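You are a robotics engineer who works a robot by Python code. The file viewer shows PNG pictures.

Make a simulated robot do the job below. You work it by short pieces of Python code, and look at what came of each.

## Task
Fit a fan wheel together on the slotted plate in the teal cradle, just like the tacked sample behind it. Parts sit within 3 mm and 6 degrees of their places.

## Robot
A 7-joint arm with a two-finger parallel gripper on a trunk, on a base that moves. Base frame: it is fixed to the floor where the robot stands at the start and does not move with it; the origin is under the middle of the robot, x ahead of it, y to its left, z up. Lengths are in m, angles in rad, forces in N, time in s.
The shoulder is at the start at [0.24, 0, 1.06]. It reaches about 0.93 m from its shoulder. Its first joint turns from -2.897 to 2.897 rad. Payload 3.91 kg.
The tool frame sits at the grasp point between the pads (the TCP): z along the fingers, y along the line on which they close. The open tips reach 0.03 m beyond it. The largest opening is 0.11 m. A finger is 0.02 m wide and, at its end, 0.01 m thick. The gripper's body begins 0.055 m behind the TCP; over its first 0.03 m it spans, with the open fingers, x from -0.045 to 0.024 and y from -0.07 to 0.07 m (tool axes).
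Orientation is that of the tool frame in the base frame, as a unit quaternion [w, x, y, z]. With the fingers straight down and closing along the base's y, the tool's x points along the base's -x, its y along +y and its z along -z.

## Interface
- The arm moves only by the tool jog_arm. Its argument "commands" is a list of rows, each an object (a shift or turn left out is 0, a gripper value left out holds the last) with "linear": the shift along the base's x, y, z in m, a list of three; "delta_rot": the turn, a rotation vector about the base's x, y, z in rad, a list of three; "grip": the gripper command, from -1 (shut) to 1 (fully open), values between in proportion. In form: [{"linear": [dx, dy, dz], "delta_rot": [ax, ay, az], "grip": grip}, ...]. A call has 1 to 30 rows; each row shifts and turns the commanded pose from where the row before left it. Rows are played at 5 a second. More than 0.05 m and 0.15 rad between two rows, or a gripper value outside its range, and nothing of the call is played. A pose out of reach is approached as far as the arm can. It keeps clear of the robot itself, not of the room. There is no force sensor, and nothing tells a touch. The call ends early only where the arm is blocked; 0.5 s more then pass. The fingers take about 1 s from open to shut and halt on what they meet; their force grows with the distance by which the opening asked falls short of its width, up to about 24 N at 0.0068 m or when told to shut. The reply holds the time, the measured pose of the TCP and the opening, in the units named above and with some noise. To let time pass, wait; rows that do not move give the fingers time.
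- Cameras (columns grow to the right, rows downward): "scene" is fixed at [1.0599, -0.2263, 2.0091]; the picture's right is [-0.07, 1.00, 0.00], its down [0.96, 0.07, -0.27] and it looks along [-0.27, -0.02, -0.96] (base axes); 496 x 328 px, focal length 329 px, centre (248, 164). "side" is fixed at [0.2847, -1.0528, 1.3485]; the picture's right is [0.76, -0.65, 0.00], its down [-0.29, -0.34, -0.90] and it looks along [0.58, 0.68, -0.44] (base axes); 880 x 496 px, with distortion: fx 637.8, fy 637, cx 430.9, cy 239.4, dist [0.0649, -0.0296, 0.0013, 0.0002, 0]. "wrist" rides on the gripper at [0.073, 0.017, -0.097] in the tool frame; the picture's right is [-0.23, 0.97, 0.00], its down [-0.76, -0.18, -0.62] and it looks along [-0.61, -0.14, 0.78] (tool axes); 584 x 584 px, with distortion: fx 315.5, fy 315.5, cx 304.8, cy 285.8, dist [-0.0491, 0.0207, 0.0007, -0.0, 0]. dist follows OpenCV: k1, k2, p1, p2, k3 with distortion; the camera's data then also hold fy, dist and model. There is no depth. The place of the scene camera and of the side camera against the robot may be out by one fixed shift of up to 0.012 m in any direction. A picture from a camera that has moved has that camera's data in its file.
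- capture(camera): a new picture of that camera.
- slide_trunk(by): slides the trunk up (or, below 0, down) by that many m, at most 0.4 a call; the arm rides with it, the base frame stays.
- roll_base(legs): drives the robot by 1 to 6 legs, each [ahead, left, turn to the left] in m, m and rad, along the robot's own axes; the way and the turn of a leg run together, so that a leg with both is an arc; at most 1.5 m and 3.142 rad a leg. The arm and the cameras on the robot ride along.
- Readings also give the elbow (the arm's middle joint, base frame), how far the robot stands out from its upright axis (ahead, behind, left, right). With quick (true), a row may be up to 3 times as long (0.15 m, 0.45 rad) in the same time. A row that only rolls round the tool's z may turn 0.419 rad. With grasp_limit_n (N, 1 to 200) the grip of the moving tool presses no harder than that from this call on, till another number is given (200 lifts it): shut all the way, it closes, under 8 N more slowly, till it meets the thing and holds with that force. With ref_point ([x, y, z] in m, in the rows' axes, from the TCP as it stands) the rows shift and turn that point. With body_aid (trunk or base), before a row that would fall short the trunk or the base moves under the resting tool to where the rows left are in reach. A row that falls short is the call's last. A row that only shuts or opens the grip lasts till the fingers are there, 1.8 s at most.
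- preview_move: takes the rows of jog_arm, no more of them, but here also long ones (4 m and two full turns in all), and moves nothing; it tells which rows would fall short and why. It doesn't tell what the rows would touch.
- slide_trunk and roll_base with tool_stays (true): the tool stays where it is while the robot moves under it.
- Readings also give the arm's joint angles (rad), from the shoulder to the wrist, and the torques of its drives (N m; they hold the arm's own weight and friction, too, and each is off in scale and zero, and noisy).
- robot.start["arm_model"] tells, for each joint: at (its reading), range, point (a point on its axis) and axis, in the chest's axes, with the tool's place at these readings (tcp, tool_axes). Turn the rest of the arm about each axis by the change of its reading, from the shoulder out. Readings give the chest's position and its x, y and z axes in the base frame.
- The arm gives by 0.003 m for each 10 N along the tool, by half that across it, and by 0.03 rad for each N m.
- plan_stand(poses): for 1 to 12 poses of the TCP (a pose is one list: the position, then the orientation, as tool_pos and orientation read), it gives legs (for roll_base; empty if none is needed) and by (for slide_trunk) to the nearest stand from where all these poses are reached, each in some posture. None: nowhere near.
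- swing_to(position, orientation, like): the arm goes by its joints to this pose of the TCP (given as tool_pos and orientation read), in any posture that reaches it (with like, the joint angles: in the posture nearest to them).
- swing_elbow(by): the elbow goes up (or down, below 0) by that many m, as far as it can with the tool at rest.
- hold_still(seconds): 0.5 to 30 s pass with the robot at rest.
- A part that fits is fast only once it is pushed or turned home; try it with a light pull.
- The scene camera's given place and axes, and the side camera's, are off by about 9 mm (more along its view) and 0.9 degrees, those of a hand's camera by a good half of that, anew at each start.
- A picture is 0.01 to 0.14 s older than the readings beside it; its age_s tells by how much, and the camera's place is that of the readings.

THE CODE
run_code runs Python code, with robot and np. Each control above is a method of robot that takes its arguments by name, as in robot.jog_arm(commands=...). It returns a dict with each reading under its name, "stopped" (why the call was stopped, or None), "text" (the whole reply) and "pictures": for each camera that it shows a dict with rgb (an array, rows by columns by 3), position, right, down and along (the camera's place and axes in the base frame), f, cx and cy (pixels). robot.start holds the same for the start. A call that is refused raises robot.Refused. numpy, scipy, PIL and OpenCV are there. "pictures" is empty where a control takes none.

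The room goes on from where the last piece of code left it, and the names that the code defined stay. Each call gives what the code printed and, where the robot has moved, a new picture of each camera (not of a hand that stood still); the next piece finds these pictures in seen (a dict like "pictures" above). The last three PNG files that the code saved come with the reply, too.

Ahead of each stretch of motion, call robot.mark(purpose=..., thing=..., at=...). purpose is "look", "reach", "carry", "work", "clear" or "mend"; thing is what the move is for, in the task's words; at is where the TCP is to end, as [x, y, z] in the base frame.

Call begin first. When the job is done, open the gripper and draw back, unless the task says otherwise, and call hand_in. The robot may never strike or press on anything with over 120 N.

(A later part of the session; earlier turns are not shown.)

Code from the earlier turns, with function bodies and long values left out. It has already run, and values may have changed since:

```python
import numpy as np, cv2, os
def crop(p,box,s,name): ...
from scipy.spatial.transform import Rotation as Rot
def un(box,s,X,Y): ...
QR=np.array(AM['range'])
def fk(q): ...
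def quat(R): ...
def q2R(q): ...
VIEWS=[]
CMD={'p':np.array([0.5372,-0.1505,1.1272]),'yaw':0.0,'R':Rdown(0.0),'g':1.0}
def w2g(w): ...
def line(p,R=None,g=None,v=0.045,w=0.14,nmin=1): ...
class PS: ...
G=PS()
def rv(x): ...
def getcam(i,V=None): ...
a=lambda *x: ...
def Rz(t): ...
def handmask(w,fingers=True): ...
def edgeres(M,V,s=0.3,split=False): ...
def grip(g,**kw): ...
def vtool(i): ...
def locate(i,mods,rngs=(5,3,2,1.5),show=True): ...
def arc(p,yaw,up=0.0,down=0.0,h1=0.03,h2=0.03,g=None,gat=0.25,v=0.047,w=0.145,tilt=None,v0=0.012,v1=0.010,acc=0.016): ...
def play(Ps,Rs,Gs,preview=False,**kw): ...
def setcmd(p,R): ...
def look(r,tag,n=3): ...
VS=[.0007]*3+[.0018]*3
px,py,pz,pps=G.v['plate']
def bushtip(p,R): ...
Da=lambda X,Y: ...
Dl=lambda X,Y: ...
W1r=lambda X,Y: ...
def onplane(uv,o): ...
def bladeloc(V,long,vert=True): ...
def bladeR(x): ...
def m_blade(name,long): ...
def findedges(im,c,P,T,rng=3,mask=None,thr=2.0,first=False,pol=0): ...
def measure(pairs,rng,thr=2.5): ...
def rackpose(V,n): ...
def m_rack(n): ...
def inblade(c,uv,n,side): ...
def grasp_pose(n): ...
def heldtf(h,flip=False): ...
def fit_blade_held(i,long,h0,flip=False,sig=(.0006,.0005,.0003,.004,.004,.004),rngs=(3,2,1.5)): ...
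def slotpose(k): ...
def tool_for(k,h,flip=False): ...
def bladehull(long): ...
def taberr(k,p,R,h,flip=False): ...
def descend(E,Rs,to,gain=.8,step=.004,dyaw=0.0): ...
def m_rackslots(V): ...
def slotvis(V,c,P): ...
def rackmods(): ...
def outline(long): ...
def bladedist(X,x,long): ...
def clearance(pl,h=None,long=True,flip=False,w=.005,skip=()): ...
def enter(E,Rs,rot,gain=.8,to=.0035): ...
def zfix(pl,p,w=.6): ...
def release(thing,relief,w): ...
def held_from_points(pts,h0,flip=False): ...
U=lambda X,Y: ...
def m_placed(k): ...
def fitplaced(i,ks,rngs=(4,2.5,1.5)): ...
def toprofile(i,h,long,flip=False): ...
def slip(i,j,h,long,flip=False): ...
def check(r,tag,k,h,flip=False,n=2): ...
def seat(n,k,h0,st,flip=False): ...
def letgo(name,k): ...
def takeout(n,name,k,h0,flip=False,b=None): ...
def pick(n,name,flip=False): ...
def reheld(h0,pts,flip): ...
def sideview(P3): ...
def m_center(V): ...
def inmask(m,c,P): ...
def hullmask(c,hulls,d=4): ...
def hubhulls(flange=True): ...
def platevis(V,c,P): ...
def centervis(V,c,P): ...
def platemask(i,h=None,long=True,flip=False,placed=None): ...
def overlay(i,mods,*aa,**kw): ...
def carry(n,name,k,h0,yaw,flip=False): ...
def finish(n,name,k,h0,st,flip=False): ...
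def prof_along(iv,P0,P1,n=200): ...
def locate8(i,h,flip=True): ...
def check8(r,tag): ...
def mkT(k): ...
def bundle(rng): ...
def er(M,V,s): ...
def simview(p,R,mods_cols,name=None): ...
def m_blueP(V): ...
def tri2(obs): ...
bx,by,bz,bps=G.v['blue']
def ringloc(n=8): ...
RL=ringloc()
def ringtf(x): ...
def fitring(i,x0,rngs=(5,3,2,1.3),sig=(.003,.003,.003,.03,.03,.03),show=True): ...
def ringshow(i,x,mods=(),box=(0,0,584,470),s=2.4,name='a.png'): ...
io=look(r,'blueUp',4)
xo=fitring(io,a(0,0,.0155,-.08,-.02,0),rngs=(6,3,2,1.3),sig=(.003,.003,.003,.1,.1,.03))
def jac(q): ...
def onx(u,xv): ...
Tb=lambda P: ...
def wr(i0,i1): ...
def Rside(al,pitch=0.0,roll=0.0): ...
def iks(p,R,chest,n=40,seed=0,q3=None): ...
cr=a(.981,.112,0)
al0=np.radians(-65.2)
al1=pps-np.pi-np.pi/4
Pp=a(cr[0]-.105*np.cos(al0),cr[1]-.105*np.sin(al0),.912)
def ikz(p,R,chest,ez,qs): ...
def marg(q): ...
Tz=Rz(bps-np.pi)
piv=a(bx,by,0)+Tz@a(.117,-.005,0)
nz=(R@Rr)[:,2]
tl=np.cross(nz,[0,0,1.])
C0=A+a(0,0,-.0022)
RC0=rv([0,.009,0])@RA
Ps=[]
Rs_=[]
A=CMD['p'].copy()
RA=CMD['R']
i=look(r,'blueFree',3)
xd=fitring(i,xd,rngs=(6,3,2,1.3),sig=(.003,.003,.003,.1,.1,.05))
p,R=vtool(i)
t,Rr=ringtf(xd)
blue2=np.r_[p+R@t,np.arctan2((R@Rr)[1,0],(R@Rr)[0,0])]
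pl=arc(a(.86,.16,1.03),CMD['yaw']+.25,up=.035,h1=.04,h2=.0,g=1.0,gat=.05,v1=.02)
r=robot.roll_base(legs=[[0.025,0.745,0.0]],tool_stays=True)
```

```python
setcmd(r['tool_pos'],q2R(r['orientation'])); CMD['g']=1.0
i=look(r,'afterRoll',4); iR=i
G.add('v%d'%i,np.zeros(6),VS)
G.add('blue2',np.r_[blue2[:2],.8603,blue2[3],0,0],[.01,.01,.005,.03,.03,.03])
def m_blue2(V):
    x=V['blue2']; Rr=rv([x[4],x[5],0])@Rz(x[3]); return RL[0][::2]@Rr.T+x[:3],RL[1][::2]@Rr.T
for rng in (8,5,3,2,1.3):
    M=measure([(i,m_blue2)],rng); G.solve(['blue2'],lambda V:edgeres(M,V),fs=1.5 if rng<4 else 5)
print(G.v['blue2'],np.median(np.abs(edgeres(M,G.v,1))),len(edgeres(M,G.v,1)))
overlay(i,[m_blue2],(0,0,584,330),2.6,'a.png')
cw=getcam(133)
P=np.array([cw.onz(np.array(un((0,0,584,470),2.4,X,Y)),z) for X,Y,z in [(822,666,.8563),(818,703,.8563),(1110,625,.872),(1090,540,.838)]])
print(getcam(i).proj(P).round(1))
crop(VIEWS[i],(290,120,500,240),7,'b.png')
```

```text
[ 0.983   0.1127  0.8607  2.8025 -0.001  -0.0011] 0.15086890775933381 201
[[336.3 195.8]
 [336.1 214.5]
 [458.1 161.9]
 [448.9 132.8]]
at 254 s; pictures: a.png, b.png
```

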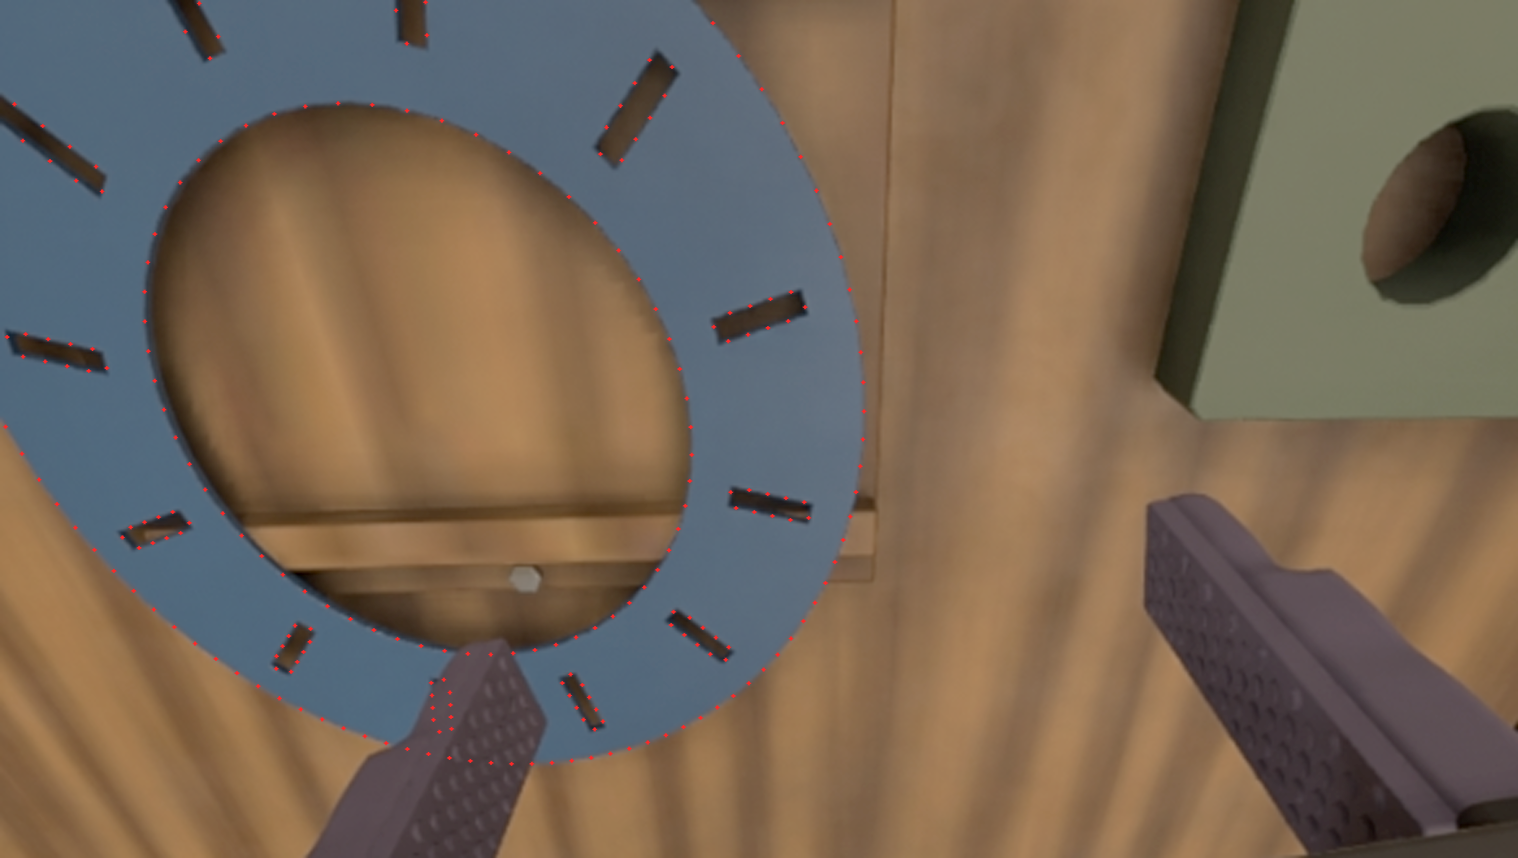

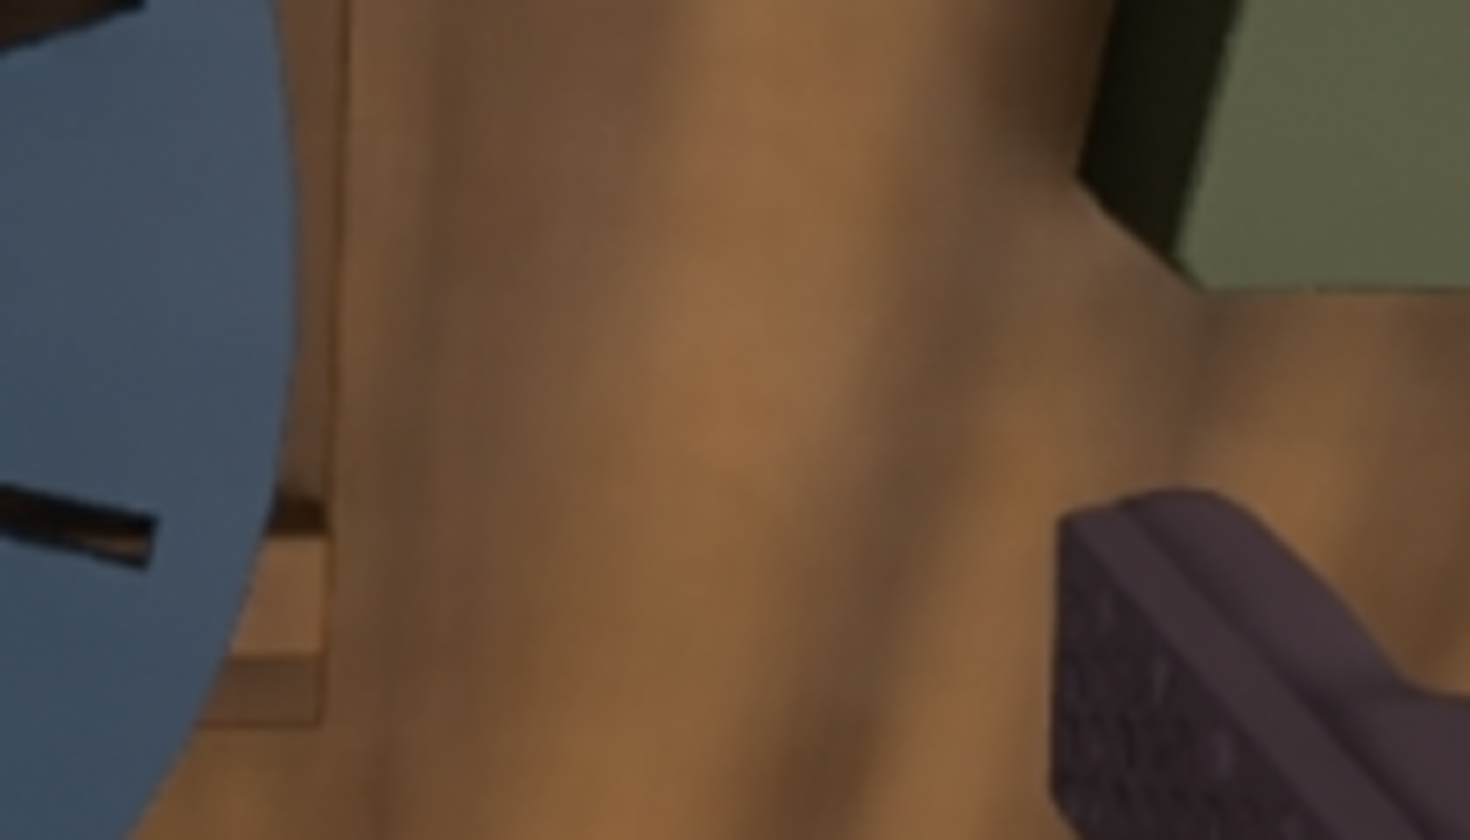

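```python
c2=G.v['blue2'][:3].copy(); ph2=G.v['blue2'][3]-np.pi/4; al0=ph2-np.pi; d0=a(np.cos(al0),np.sin(al0),0); l0=a(-d0[1],d0[0],0); print(np.degrees(al0))
cw=getcam(iR)
for nm,X,Y,z in [('bolt',525,578,.845),('bolt edge',525,592,.845),('board',600,587,.840),('board',400,593,.840),('board corner',872,581,.840),('batten',600,563,.8563),('batten',400,568,.8563)]:
    P=cw.onz(np.array(un((0,0,584,330),2.6,X,Y)),z); print(nm,P.round(4),'r',round(-(P-c2)@d0,4),'left',round((P-c2)@l0,4))
def handpts(w):
    L=[[sx*.0105,sy*(w/2+t),z] for sx in(-1,1) for sy in(-1,1) for t,z in((0,.029),(.0095,.029),(.0095,.003),(.015,0),(.015,-.042),(.018,-.043),(.018,-.055))]
    L+=[[x,sy*.07,z] for x in(-.045,.024) for sy in(-1,1) for z in(-.055,-.085,-.11)]
    L+=[[.085+sx*.028,.017+sy*.025,-.105+sz*.028] for sx in(-1,1) for sy in(-1,1) for sz in(-1,1)]
    L+=[[.062*np.cos(t),.062*np.sin(t),-.205] for t in np.arange(8)*np.pi/4]
    return np.array(L)
chest=np.array(r['chest position']); RC=np.array(r['chest axes']).T; qn=np.array(r['joint angles'])
def fkw(q): t,R_,pts=fk(q); return chest+RC@t,RC@R_,pts@RC.T+chest
def ikw(p,R_,ez,qs): return ikz(RC.T@(p-chest)+chest,RC.T@R_,chest,ez,qs)
Ppre=c2-d0*(.132+.029+.03); Ppre[2]=1.0
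for nm,P in (('pre',Ppre),('low',a(Ppre[0],Ppre[1],.912)),('in',np.r_[(c2-d0*.105)[:2],.912])):
    qq,e=ikw(P,Rside(al0,.05),1.16,a(.7,1.9,-2.3,1.7,.55,-1.7,-2.4)); print(nm,P.round(3),qq.round(2),e.round(4),fkw(qq)[2][3].round(3))
    if nm=='pre': qpre=qq
for s in np.linspace(0,1,11):
    p,R,pts=fkw(qn+(qpre-qn)*s); H=handpts(.11)@R.T+p; ln=Ppre-CMD['p']; u=np.clip((p-CMD['p'])@ln/(ln@ln),0,1)
    print(round(s,1),p.round(3),'min z',H[:,2].min().round(3),'max x',H[:,0].max().round(3),'off line',np.linalg.norm(p-CMD['p']-u*ln).round(3))
```

```text
-64.43070106670018
bolt [0.9757 0.1715 0.845 ] r 0.0562 left 0.0188
bolt edge [0.9775 0.177  0.845 ] r 0.0604 left 0.0228
board [0.9512 0.1806 0.84  ] r 0.075 left 0.0007
board [1.027  0.1744 0.84  ] r 0.0366 left 0.0663
board corner [0.8514 0.1892 0.84  ] r 0.1258 left -0.0856
batten [0.9434 0.1637 0.8563] r 0.0631 left -0.0137
batten [1.013  0.1574 0.8563] r 0.0274 left 0.0464
pre [0.901 0.285 1.   ] [ 0.71  2.   -2.05  1.93  0.66 -2.01 -2.48] 0.0005 [0.618 0.226 1.194]
low [0.901 0.285 0.912] [ 0.59  1.92 -2.27  1.86  0.68 -1.97 -2.29] 0.0 [0.649 0.252 1.16 ]
in [0.938 0.207 0.912] [ 0.67  1.92 -2.32  1.73  0.6  -1.77 -2.35] 0.0 [0.633 0.227 1.16 ]
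0.0 [0.865 0.121 1.015] min z 0.986 max x 0.938 off line 0.001
0.1 [0.933 0.208 1.009] min z 0.959 max x 0.998 off line 0.049
0.2 [0.986 0.291 1.022] min z 0.959 max x 1.041 off line 0.088
0.3 [1.025 0.357 1.048] min z 0.983 max x 1.061 off line 0.151
0.4 [1.054 0.396 1.075] min z 1.017 max x 1.1 off line 0.203
0.5 [1.073 0.406 1.091] min z 1.029 max x 1.124 off line 0.23
0.6 [1.081 0.393 1.088] min z 1.031 max x 1.12 off line 0.228
0.7 [1.07  0.365 1.068] min z 1.01 max x 1.107 off line 0.199
0.8 [1.035 0.331 1.038] min z 0.967 max x 1.087 off line 0.147
0.9 [0.977 0.302 1.011] min z 0.933 max x 1.024 off line 0.079
1.0 [0.901 0.285 1.   ] min z 0.929 max x 0.97 off line 0.0
at 254 s; pictures: none, as the robot has not moved
```

```python
for al,rt,z in [(-56,.145,1.0),(-52,.145,1.0),(-52,.145,1.02),(-48,.145,1.0)]:
    al=np.radians(al); d=a(np.cos(al),np.sin(al),0); P=c2-d0*rt-d*.029; P[2]=z
    qq,e=ikw(P,Rside(al,.05),1.17,a(.7,1.9,-2.3,1.7,.55,-1.7,-2.4)); ln=P-CMD['p']; dev=[];mz=[]
    for s in np.linspace(0,1,21):
        p,R,pts=fkw(qn+(qq-qn)*s); H=handpts(.11)@R.T+p; u=np.clip((p-CMD['p'])@ln/(ln@ln),0,1); dev.append(np.linalg.norm(p-CMD['p']-u*ln)); mz.append(H[:,2].min())
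    print(round(np.degrees(al)),P.round(3),qq.round(2),e.round(4),'dev',round(max(dev),3),'minz',round(min(mz),3))
```

```text
-56 [0.904 0.268 1.   ] [ 0.87  1.92 -1.95  2.01  0.43 -1.92 -2.61] 0.0 dev 0.217 minz 0.929
-52 [0.903 0.266 1.   ] [ 0.92  1.92 -1.94  2.06  0.38 -1.87 -2.62] 0.0 dev 0.211 minz 0.929
-52 [0.903 0.266 1.02 ] [ 0.94  1.91 -1.87  2.07  0.38 -1.87 -2.69] 0.0 dev 0.208 minz 0.949
-48 [0.901 0.265 1.   ] [ 0.96  1.92 -1.93  2.1   0.33 -1.81 -2.64] 0.0 dev 0.204 minz 0.929
at 254 s; pictures: none, as the robot has not moved
```

```python
P=a(.945,.29,1.0); Rg=Rside(np.radians(-42),.05)
qq,e=ikw(P,Rg,1.17,a(.7,1.9,-2.3,1.7,.55,-1.7,-2.4)); ln=P-CMD['p']; dev=[];mz=[]
for s in np.linspace(0,1,21):
    p,R,pts=fkw(qn+(qq-qn)*s); H=handpts(.11)@R.T+p; u=np.clip((p-CMD['p'])@ln/(ln@ln),0,1); dev.append(np.linalg.norm(p-CMD['p']-u*ln)); mz.append(H[:,2].min())
print(qq.round(2),e,max(dev),min(mz))
if max(dev)<.195 and min(mz)>.92:
    r=robot.swing_to(position=P.tolist(),orientation=quat(Rg),like=[float(v) for v in qq]); print(r['text'])
    CMD['p']=P.copy(); CMD['R']=Rg; i=look(r,'swung',3); print(np.array(r['tool_pos'])-P,Rot.from_matrix(q2R(r['orientation'])@Rg.T).as_rotvec())
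```

```text
[ 0.89  1.92 -1.95  2.    0.3  -1.68 -2.65] 3.68293527549391e-07 0.1718536865255256 0.9292419935732249
time_s: 260.1
tool_pos: [0.9455, 0.2893, 1.0004]
orientation: [0.631, 0.66, 0.294, 0.28]
width: 0.1096
joint angles: [0.881, 1.93, -1.958, 2.002, 0.307, -1.682, -2.644]
joint torques: [-0.3, 15.03, 11.2, -1.99, -0.98, -0.57, 0.05]
elbow: [0.5866, 0.1789, 1.1734]
trunk travel left (down, up): [-0.574, 0.109]
robot x, y, heading: [0.1086, 0.4285, -0.012]
stands out: [0.87, 0.34, 0.34, 0.34]
chest position: [0.2492, 0.4264, 1.0585]
chest axes: [[0.9999, -0.0133, 0.0], [0.0133, 0.9999, 0.0], [0.0, 0.0, 1.0]]
[ 0.0005 -0.0007  0.0004] [-0.004  -0.0023 -0.001 ]
at 260 s; pictures: scene, wrist, side
```

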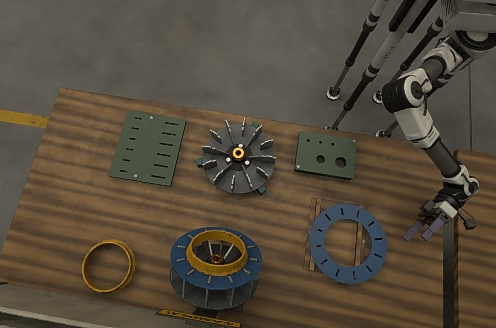

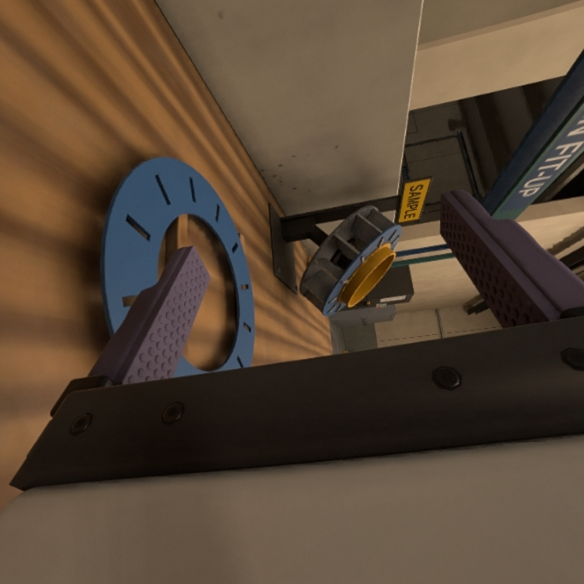

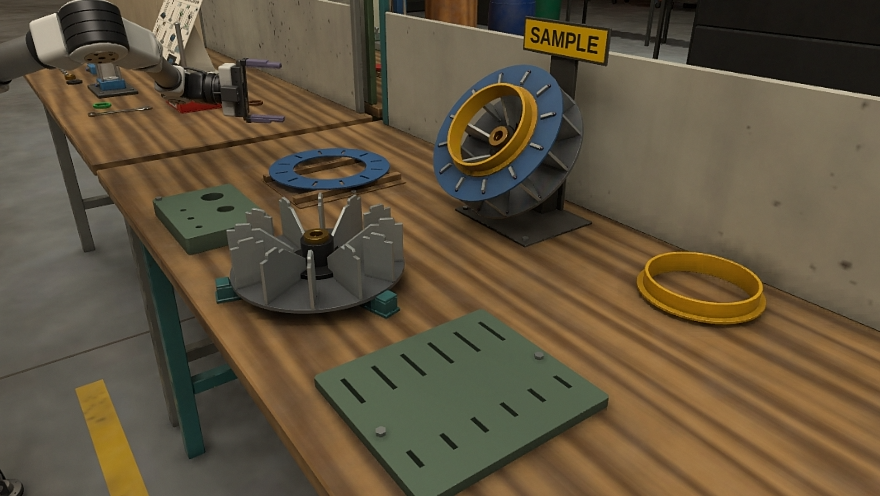

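```python
GAM=.055
def scoop_pose(rt,al,dz=0.0):   # lower pad's tip at radius rt; the pad would pass 0.3 mm under the rim when fully in
    R_=Rside(al,GAM); tip=c2-d0*rt; tip[2]=.8565-.0003-.056*np.sin(GAM)+dz
    return tip-R_@a(0,-.0548,.029),R_
P,Rg=scoop_pose(.142,al0+np.radians(6),.003); print(P,(handpts(.1096)@Rg.T+P)[:,2].min())
pl=line(P,Rg,v=.025,w=.08); pv=play(*pl,preview=True)['text']; print(pv,len(pl[0]))
crop(seen['side'],(150,30,310,140),8,'b.png')
if 'every row is in reach' in pv:
    r=play(*pl); i=look(r,'preScoop',4)
    VIEWS[i]['mask']=handmask(r['width']); p,R=locate(i,[m_blue2],(6,4,2.5,1.5))
    print('tip',(p+R@a(0,-.0548,.029)).round(4),'lowest',(handpts(.1096)@R.T+p)[:,2].min().round(4))
    overlay(i,[m_blue2],(0,60,400,460),3,'a.png')
```

```text
[0.9081 0.2629 0.9124] 0.8421067745381564
every row is in reach 6
t 261.8 n 6 pos [0.9076, 0.2644, 0.9129] err mm [-0.5  1.5  0.5] rot mrad [-2.  0.  1.] w 0.1096 stopped None q [ 0.8   1.75 -2.07  1.92  0.33 -1.96 -2.53] elb [0.6171, 0.1851, 1.1059]
view 141 n 265 med px 0.2 d [ 0.8 -0.3 -0.5 -0.7  0.2  0.1] tool [0.9092 0.2643 0.9118] err mm [ 1.15  1.39 -0.58] rot [-2.   0.5  1.4]
tip [0.9228 0.2421 0.8556] lowest 0.8414
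at 262 s; pictures: scene, wrist, side, b.png, a.png
```

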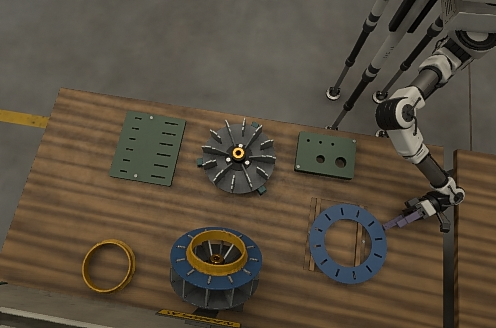

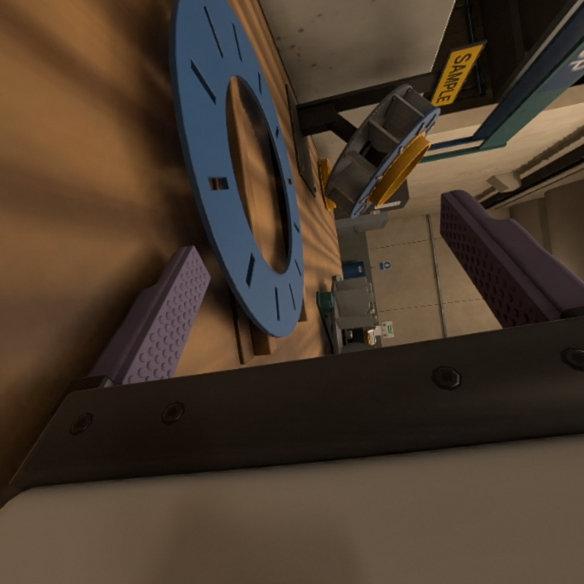

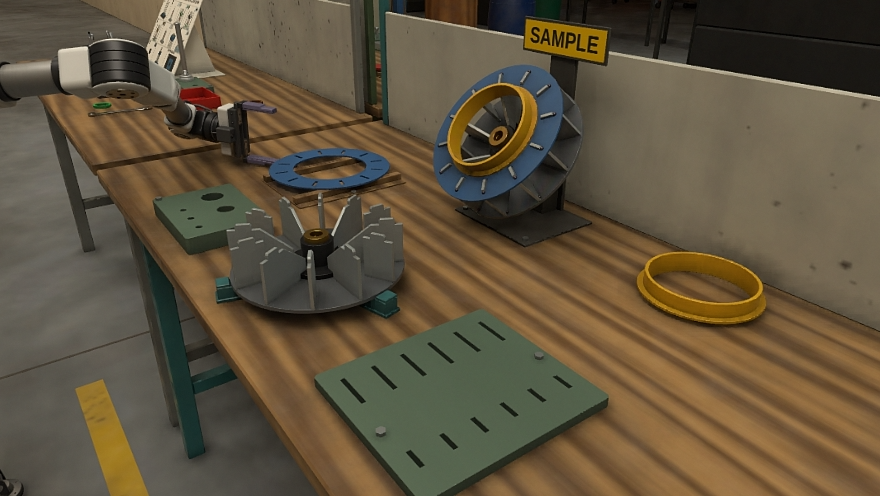

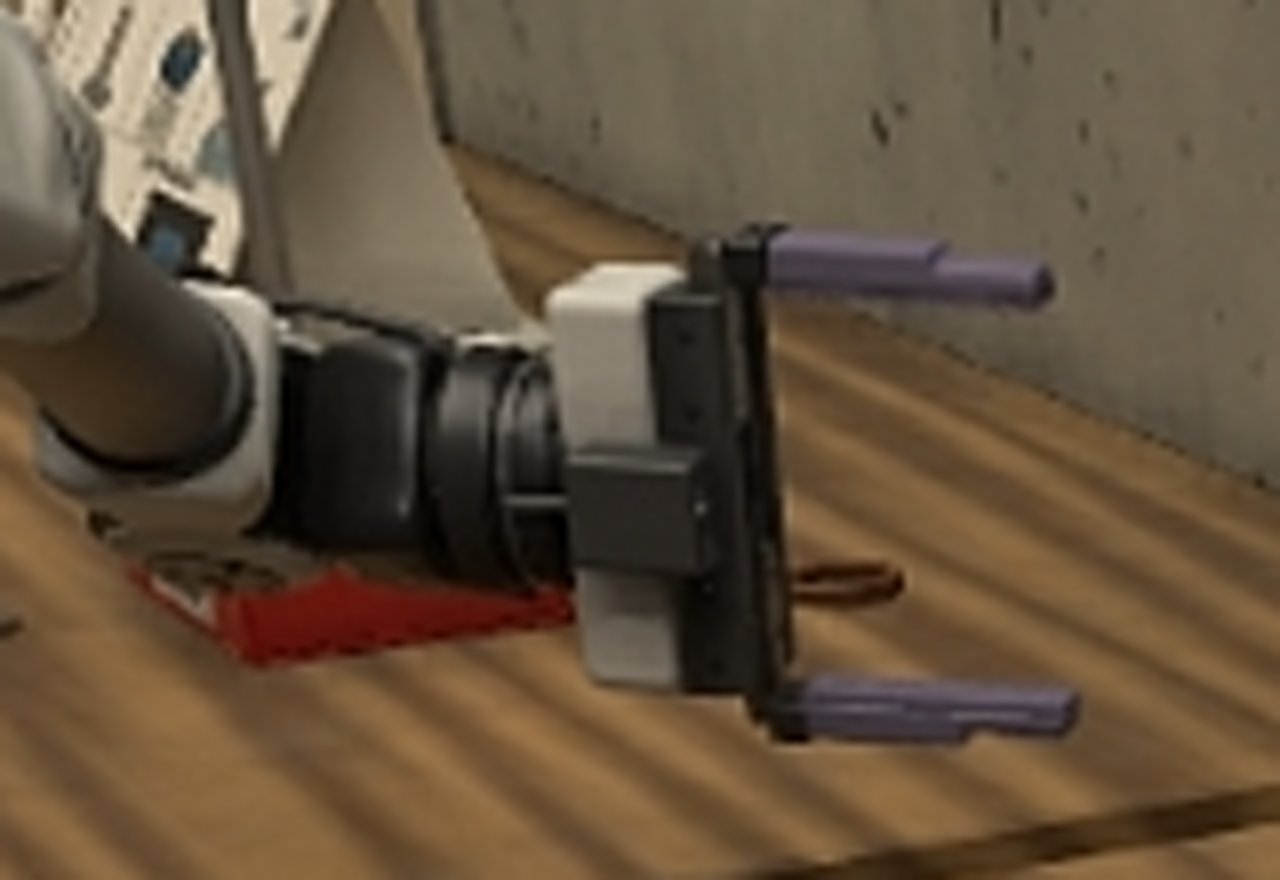

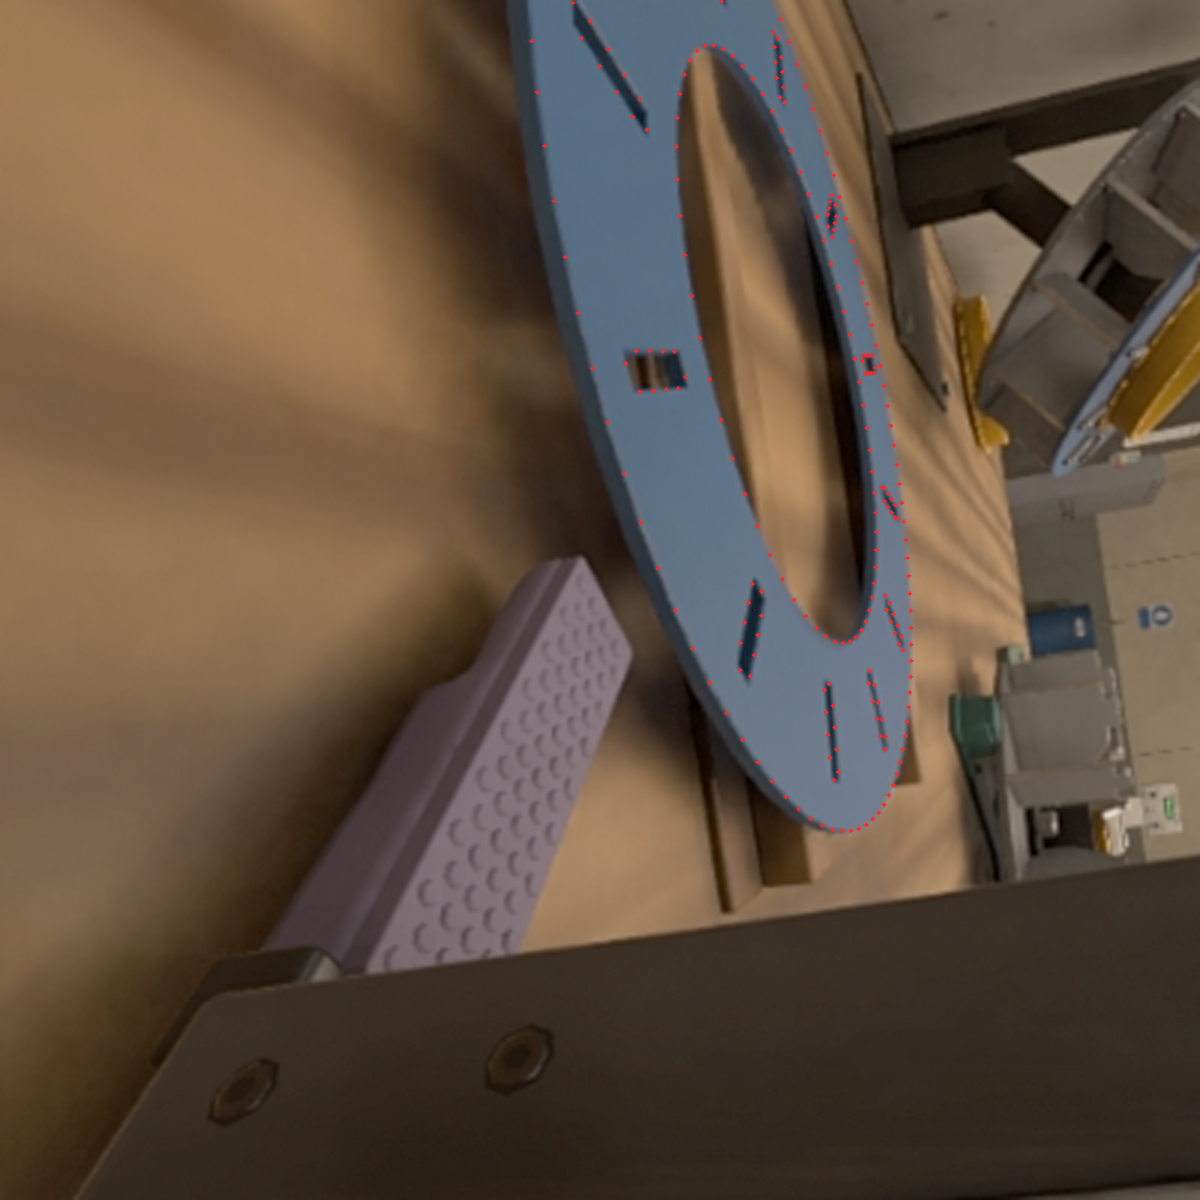

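```python
e=p-CMD['p']
rts=[.140,.134,.124,.111,.098,.087,.080,.076]; Ps=[];Rs_=[]
for n_,rt in enumerate(rts):
    f_=(.142-rt)/(.142-.076); P,Rg=scoop_pose(rt,al0+np.radians(6)*(1-f_),[.0012,.0003][min(n_,1)]); Ps.append(P-.5*e); Rs_.append(Rg)
print('lowest',min((handpts(.1096)@R_.T+P)[:,2].min() for P,R_ in zip(Ps,Rs_)))
pv=play(Ps,Rs_,[1.0]*8,preview=True)['text']; print(pv)
if 'every row is in reach' in pv:
    r=play(Ps,Rs_,[1.0]*8); i=look(r,'scooped',4); print(r['joint torques'])
    m=np.zeros((584,584),np.uint8); VIEWS[i]['mask']=handmask(r['width'],False); p,R=locate(i,[m_blue2],(6,4,2.5,1.5))
    tip=p+R@a(0,-.0548,.029); print('tip',tip.round(4),'r',-(tip-c2)@d0,'left',(tip-c2)@l0,'lowest',(handpts(.1096)@R.T+p)[:,2].min().round(4),'heading',np.degrees(np.arctan2(R[1,2],R[0,2])))
    overlay(i,[m_blue2],(0,0,400,420),3,'a.png')
```

```text
lowest 0.8396989395750216
every row is in reach
t 263.7 n 8 pos [0.937, 0.2088, 0.9096] err mm [-1.4  4.9 -0.4] rot mrad [16. 14.  5.] w 0.1095 stopped None q [ 0.82  1.74 -2.07  1.74  0.36 -1.87 -2.57] elb [0.6099, 0.1778, 1.0993]
[6.35, 19.91, 10.21, -4.85, -1.48, -0.49, -0.02]
view 142 n 220 med px 0.2 d [-0.3 -0.5 -0.4 -4.  -4.3  0.3] tool [0.9371 0.2083 0.9092] err mm [-1.28  4.31 -0.83] rot [12.8 10.2  4.8]
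tip [0.9478 0.1856 0.8525] r 0.08097042498216557 left -0.00019720260448171154 lowest 0.8395 heading -64.17095598521246
at 264 s; pictures: scene, wrist, side, a.png
```

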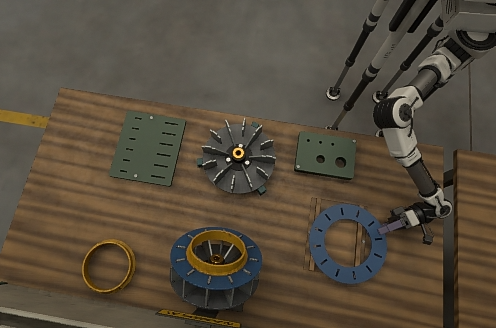

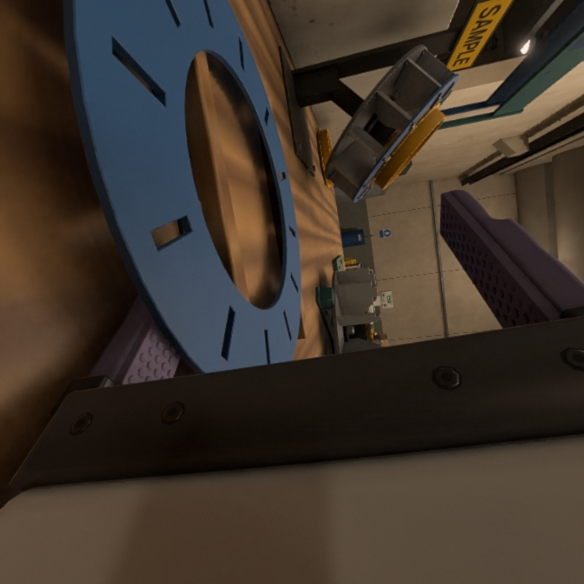

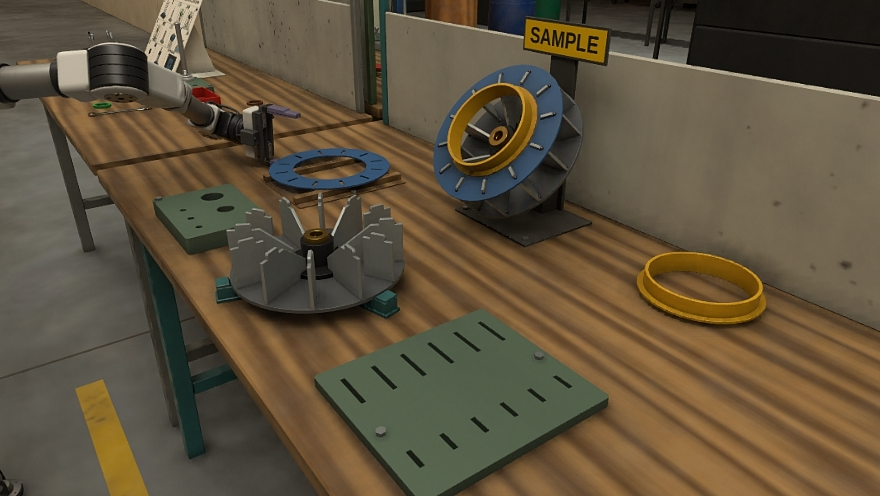

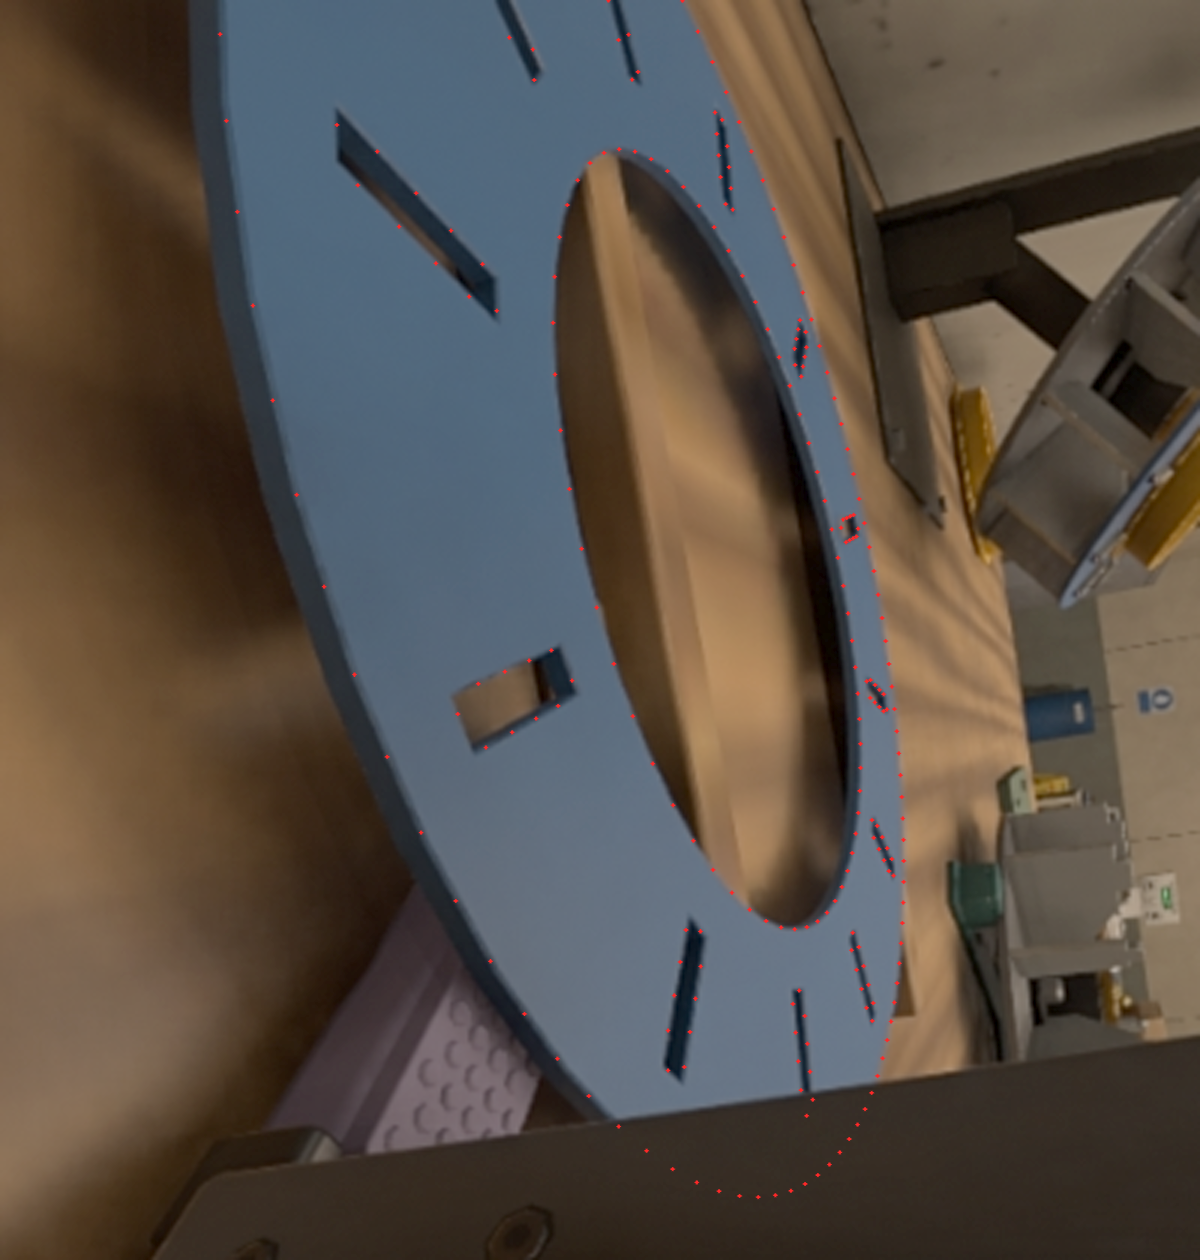

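```python
def tippose(rt,z,g,al=None):
    al=al0 if al is None else al; R_=Rside(al,g); tip=c2-d0*rt; tip[2]=z; return tip-R_@a(0,-.0548,.029),R_
pl=[tippose(.082,.8545,.045),tippose(.082,.8558,.03),tippose(.079,.8560,.025),tippose(.0755,.8560,.025)]
Ps=[x[0]-.4*e*[1,1,0] for x in pl]; Rs_=[x[1] for x in pl]; print('lowest',[(handpts(.1096)@R_.T+P)[:,2].min().round(4) for P,R_ in zip(Ps,Rs_)])
r=play(Ps,Rs_,[1.0]*4); i=look(r,'scooped2',4); print(r['joint torques'])
VIEWS[i]['mask']=handmask(r['width'],False); p,R=locate(i,[m_blue2],(6,4,2.5,1.5))
tip=p+R@a(0,-.0548,.029); print('tip',tip.round(4),'r',-(tip-c2)@d0,'left',(tip-c2)@l0,'lowest',(handpts(.1096)@R.T+p)[:,2].min().round(4),'heading',np.degrees(np.arctan2(R[1,2],R[0,2])))
overlay(i,[m_blue2],(0,0,400,420),3,'a.png');
```

```text
lowest [np.float64(0.8398), np.float64(0.84), np.float64(0.8398), np.float64(0.8398)]
t 265.1 n 4 pos [0.9403, 0.2047, 0.9121] err mm [ 2.3 -0.4  0.6] rot mrad [ 1. -1. -3.] w 0.1096 stopped None q [ 0.81  1.74 -2.1   1.72  0.33 -1.88 -2.56] elb [0.6146, 0.1837, 1.0986]
[-0.3, 17.29, 11.22, -1.32, -0.89, -0.66, 0.0]
view 143 n 215 med px 0.2 d [-1.4 -1.  -0.8  0.2  0.5  0.1] tool [0.9386 0.204  0.9108] err mm [ 0.62 -1.12 -0.72] rot [ 1.  -1.2 -1.1]
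tip [0.9506 0.1792 0.8553] r 0.07394271902090817 left -0.0005258088229254124 lowest 0.8391 heading -64.49291462104493
at 265 s; pictures: scene, wrist, side, a.png
```

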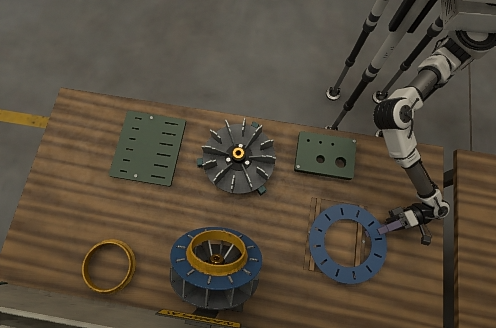

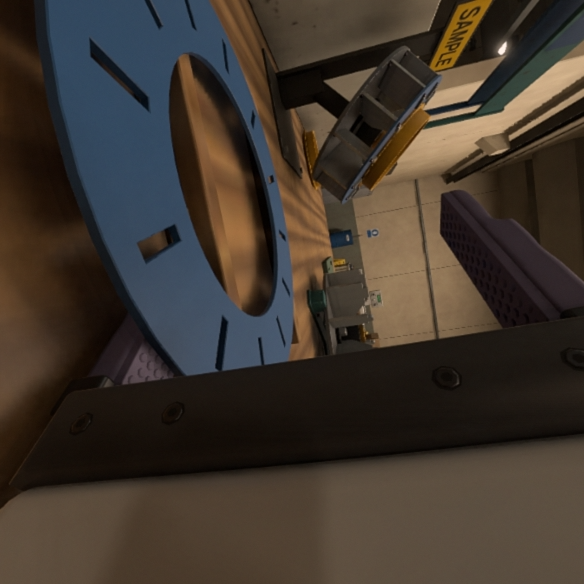

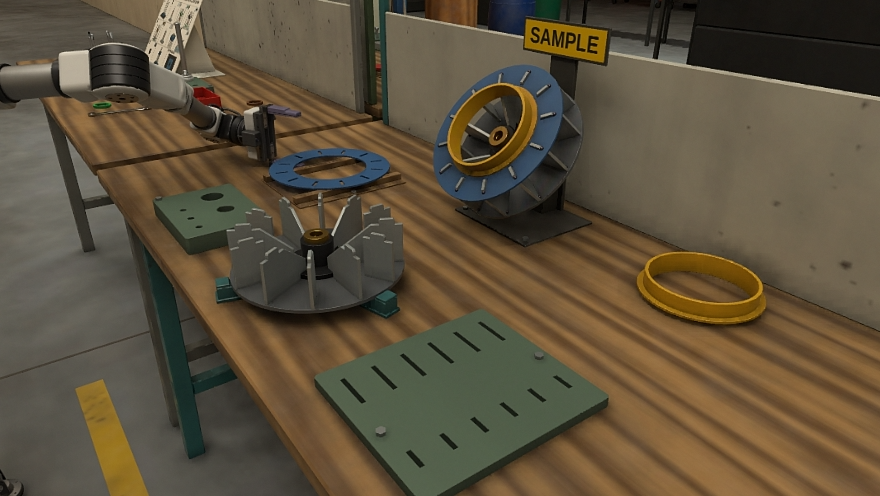

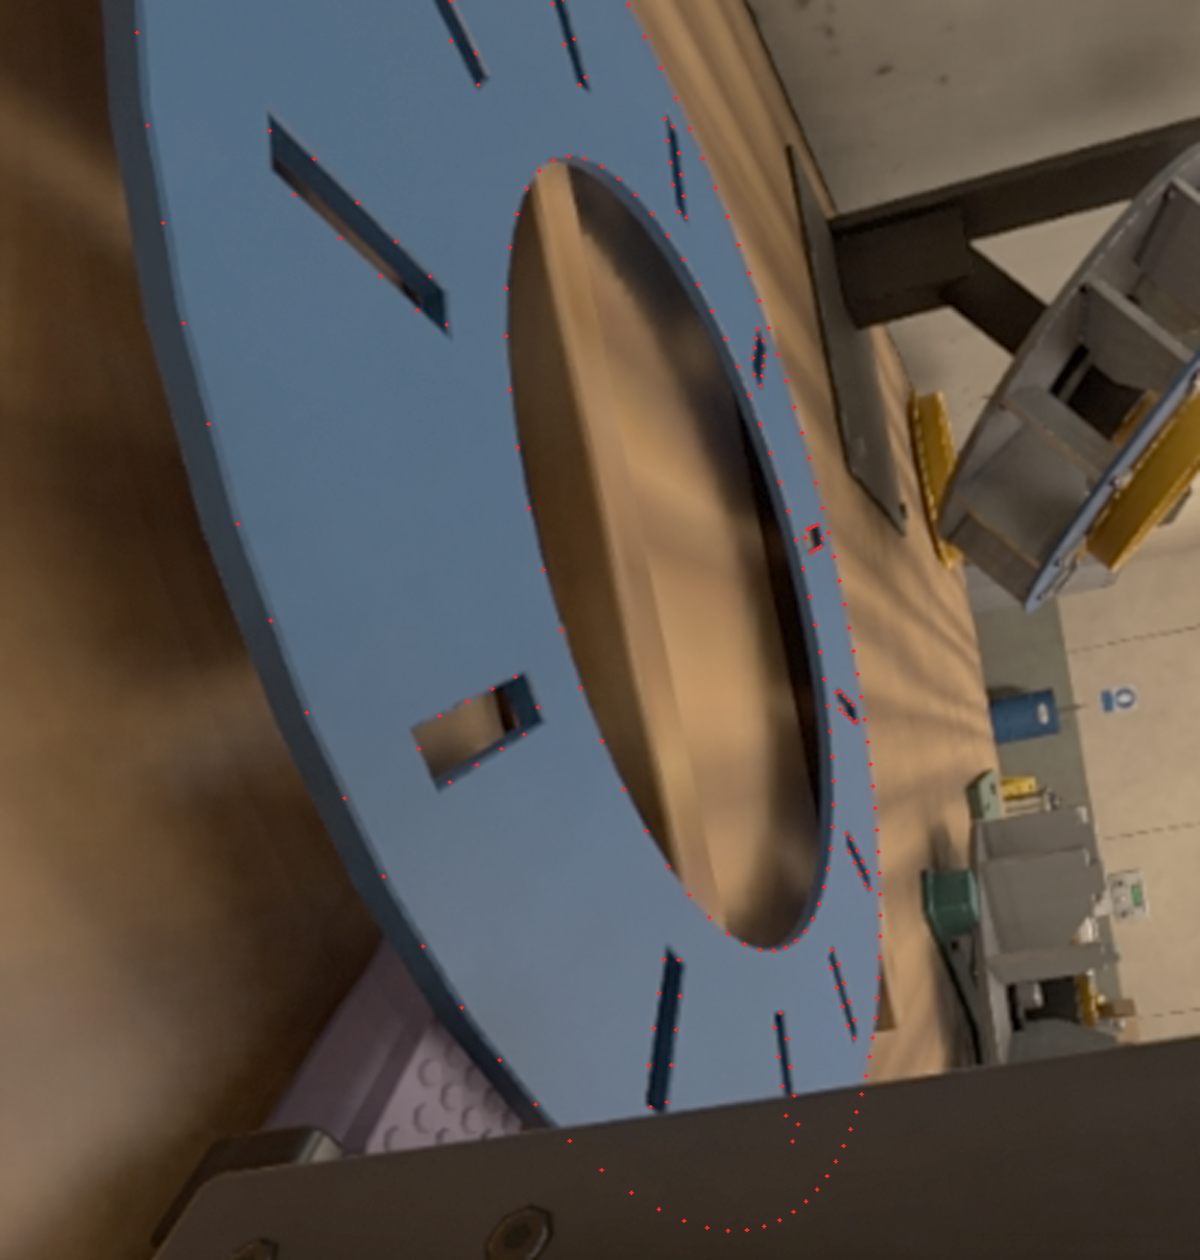

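```python
robot.mark(purpose='carry',thing='blue cover ring',at=[float(px-.105*np.cos(al1)),float(py-.105*np.sin(al1)),.936])
A=CMD['p'].copy(); RA=CMD['R']; ws=[.098,.082,.064,.046,.032,.022,.022,.022]; fw=[0,0,.0002,.0006,.0013,.0022,.003,.003]; up=[.0005,.001,.001,.001,.001,.001,.001,.001]
r=play([A+d0*f_+[0,0,u] for f_,u in zip(fw,up)],[RA]*8,[w2g(w) for w in ws]); i=look(r,'raised',4); print(r['joint torques'])
# ring in the level hand: x = (centre of the top face, small turns) in tool axes
R0s=Rside(al0).T@Rz(G.v['blue2'][3])
def ringtf(x): return x[:3],rv(x[3:])@R0s
crop(robot.capture(camera='side')['pictures']['side'],(200,80,420,220),6,'b.png')
p,R=vtool(i); g_=np.arcsin(.0445/.212); far=c2+d0*.132; far[2]=.8565; Dm=rv(l0*g_); cw_=far+Dm@(c2-far)
x0=np.r_[R.T@(cw_-p),Rot.from_matrix(R.T@Dm@Rz(G.v['blue2'][3])@R0s.T).as_rotvec()]; print(x0*1e3)
x1=fitring(i,x0,rngs=(6,4,3,2,1.3),sig=(.003,.002,.004,.02,.02,.03)); ringshow(i,x1,box=(100,0,450,420),s=3)
```

```text
t 268.3 n 8 pos [0.9393, 0.203, 0.9114] err mm [ 0.   0.6 -1.1] rot mrad [5. 1. 1.] w 0.0232 stopped None q [ 0.81  1.74 -2.09  1.72  0.33 -1.88 -2.56] elb [0.6138, 0.1831, 1.1007]
[1.54, 21.8, 14.15, -2.94, -1.7, -1.19, -0.1]
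[ -0.2657 -19.6486 104.7725 180.2493  -2.1258  -0.7174]
ring in tool [ -1.01 -21.93 102.65 169.69  -0.16   4.01] sd [ 2.74  0.63  3.68  0.12 19.03  1.63] med 0.12 412 centre [ -1.01 -21.93 102.65]
at 268 s; pictures: scene, wrist, side, b.png, a.png
```

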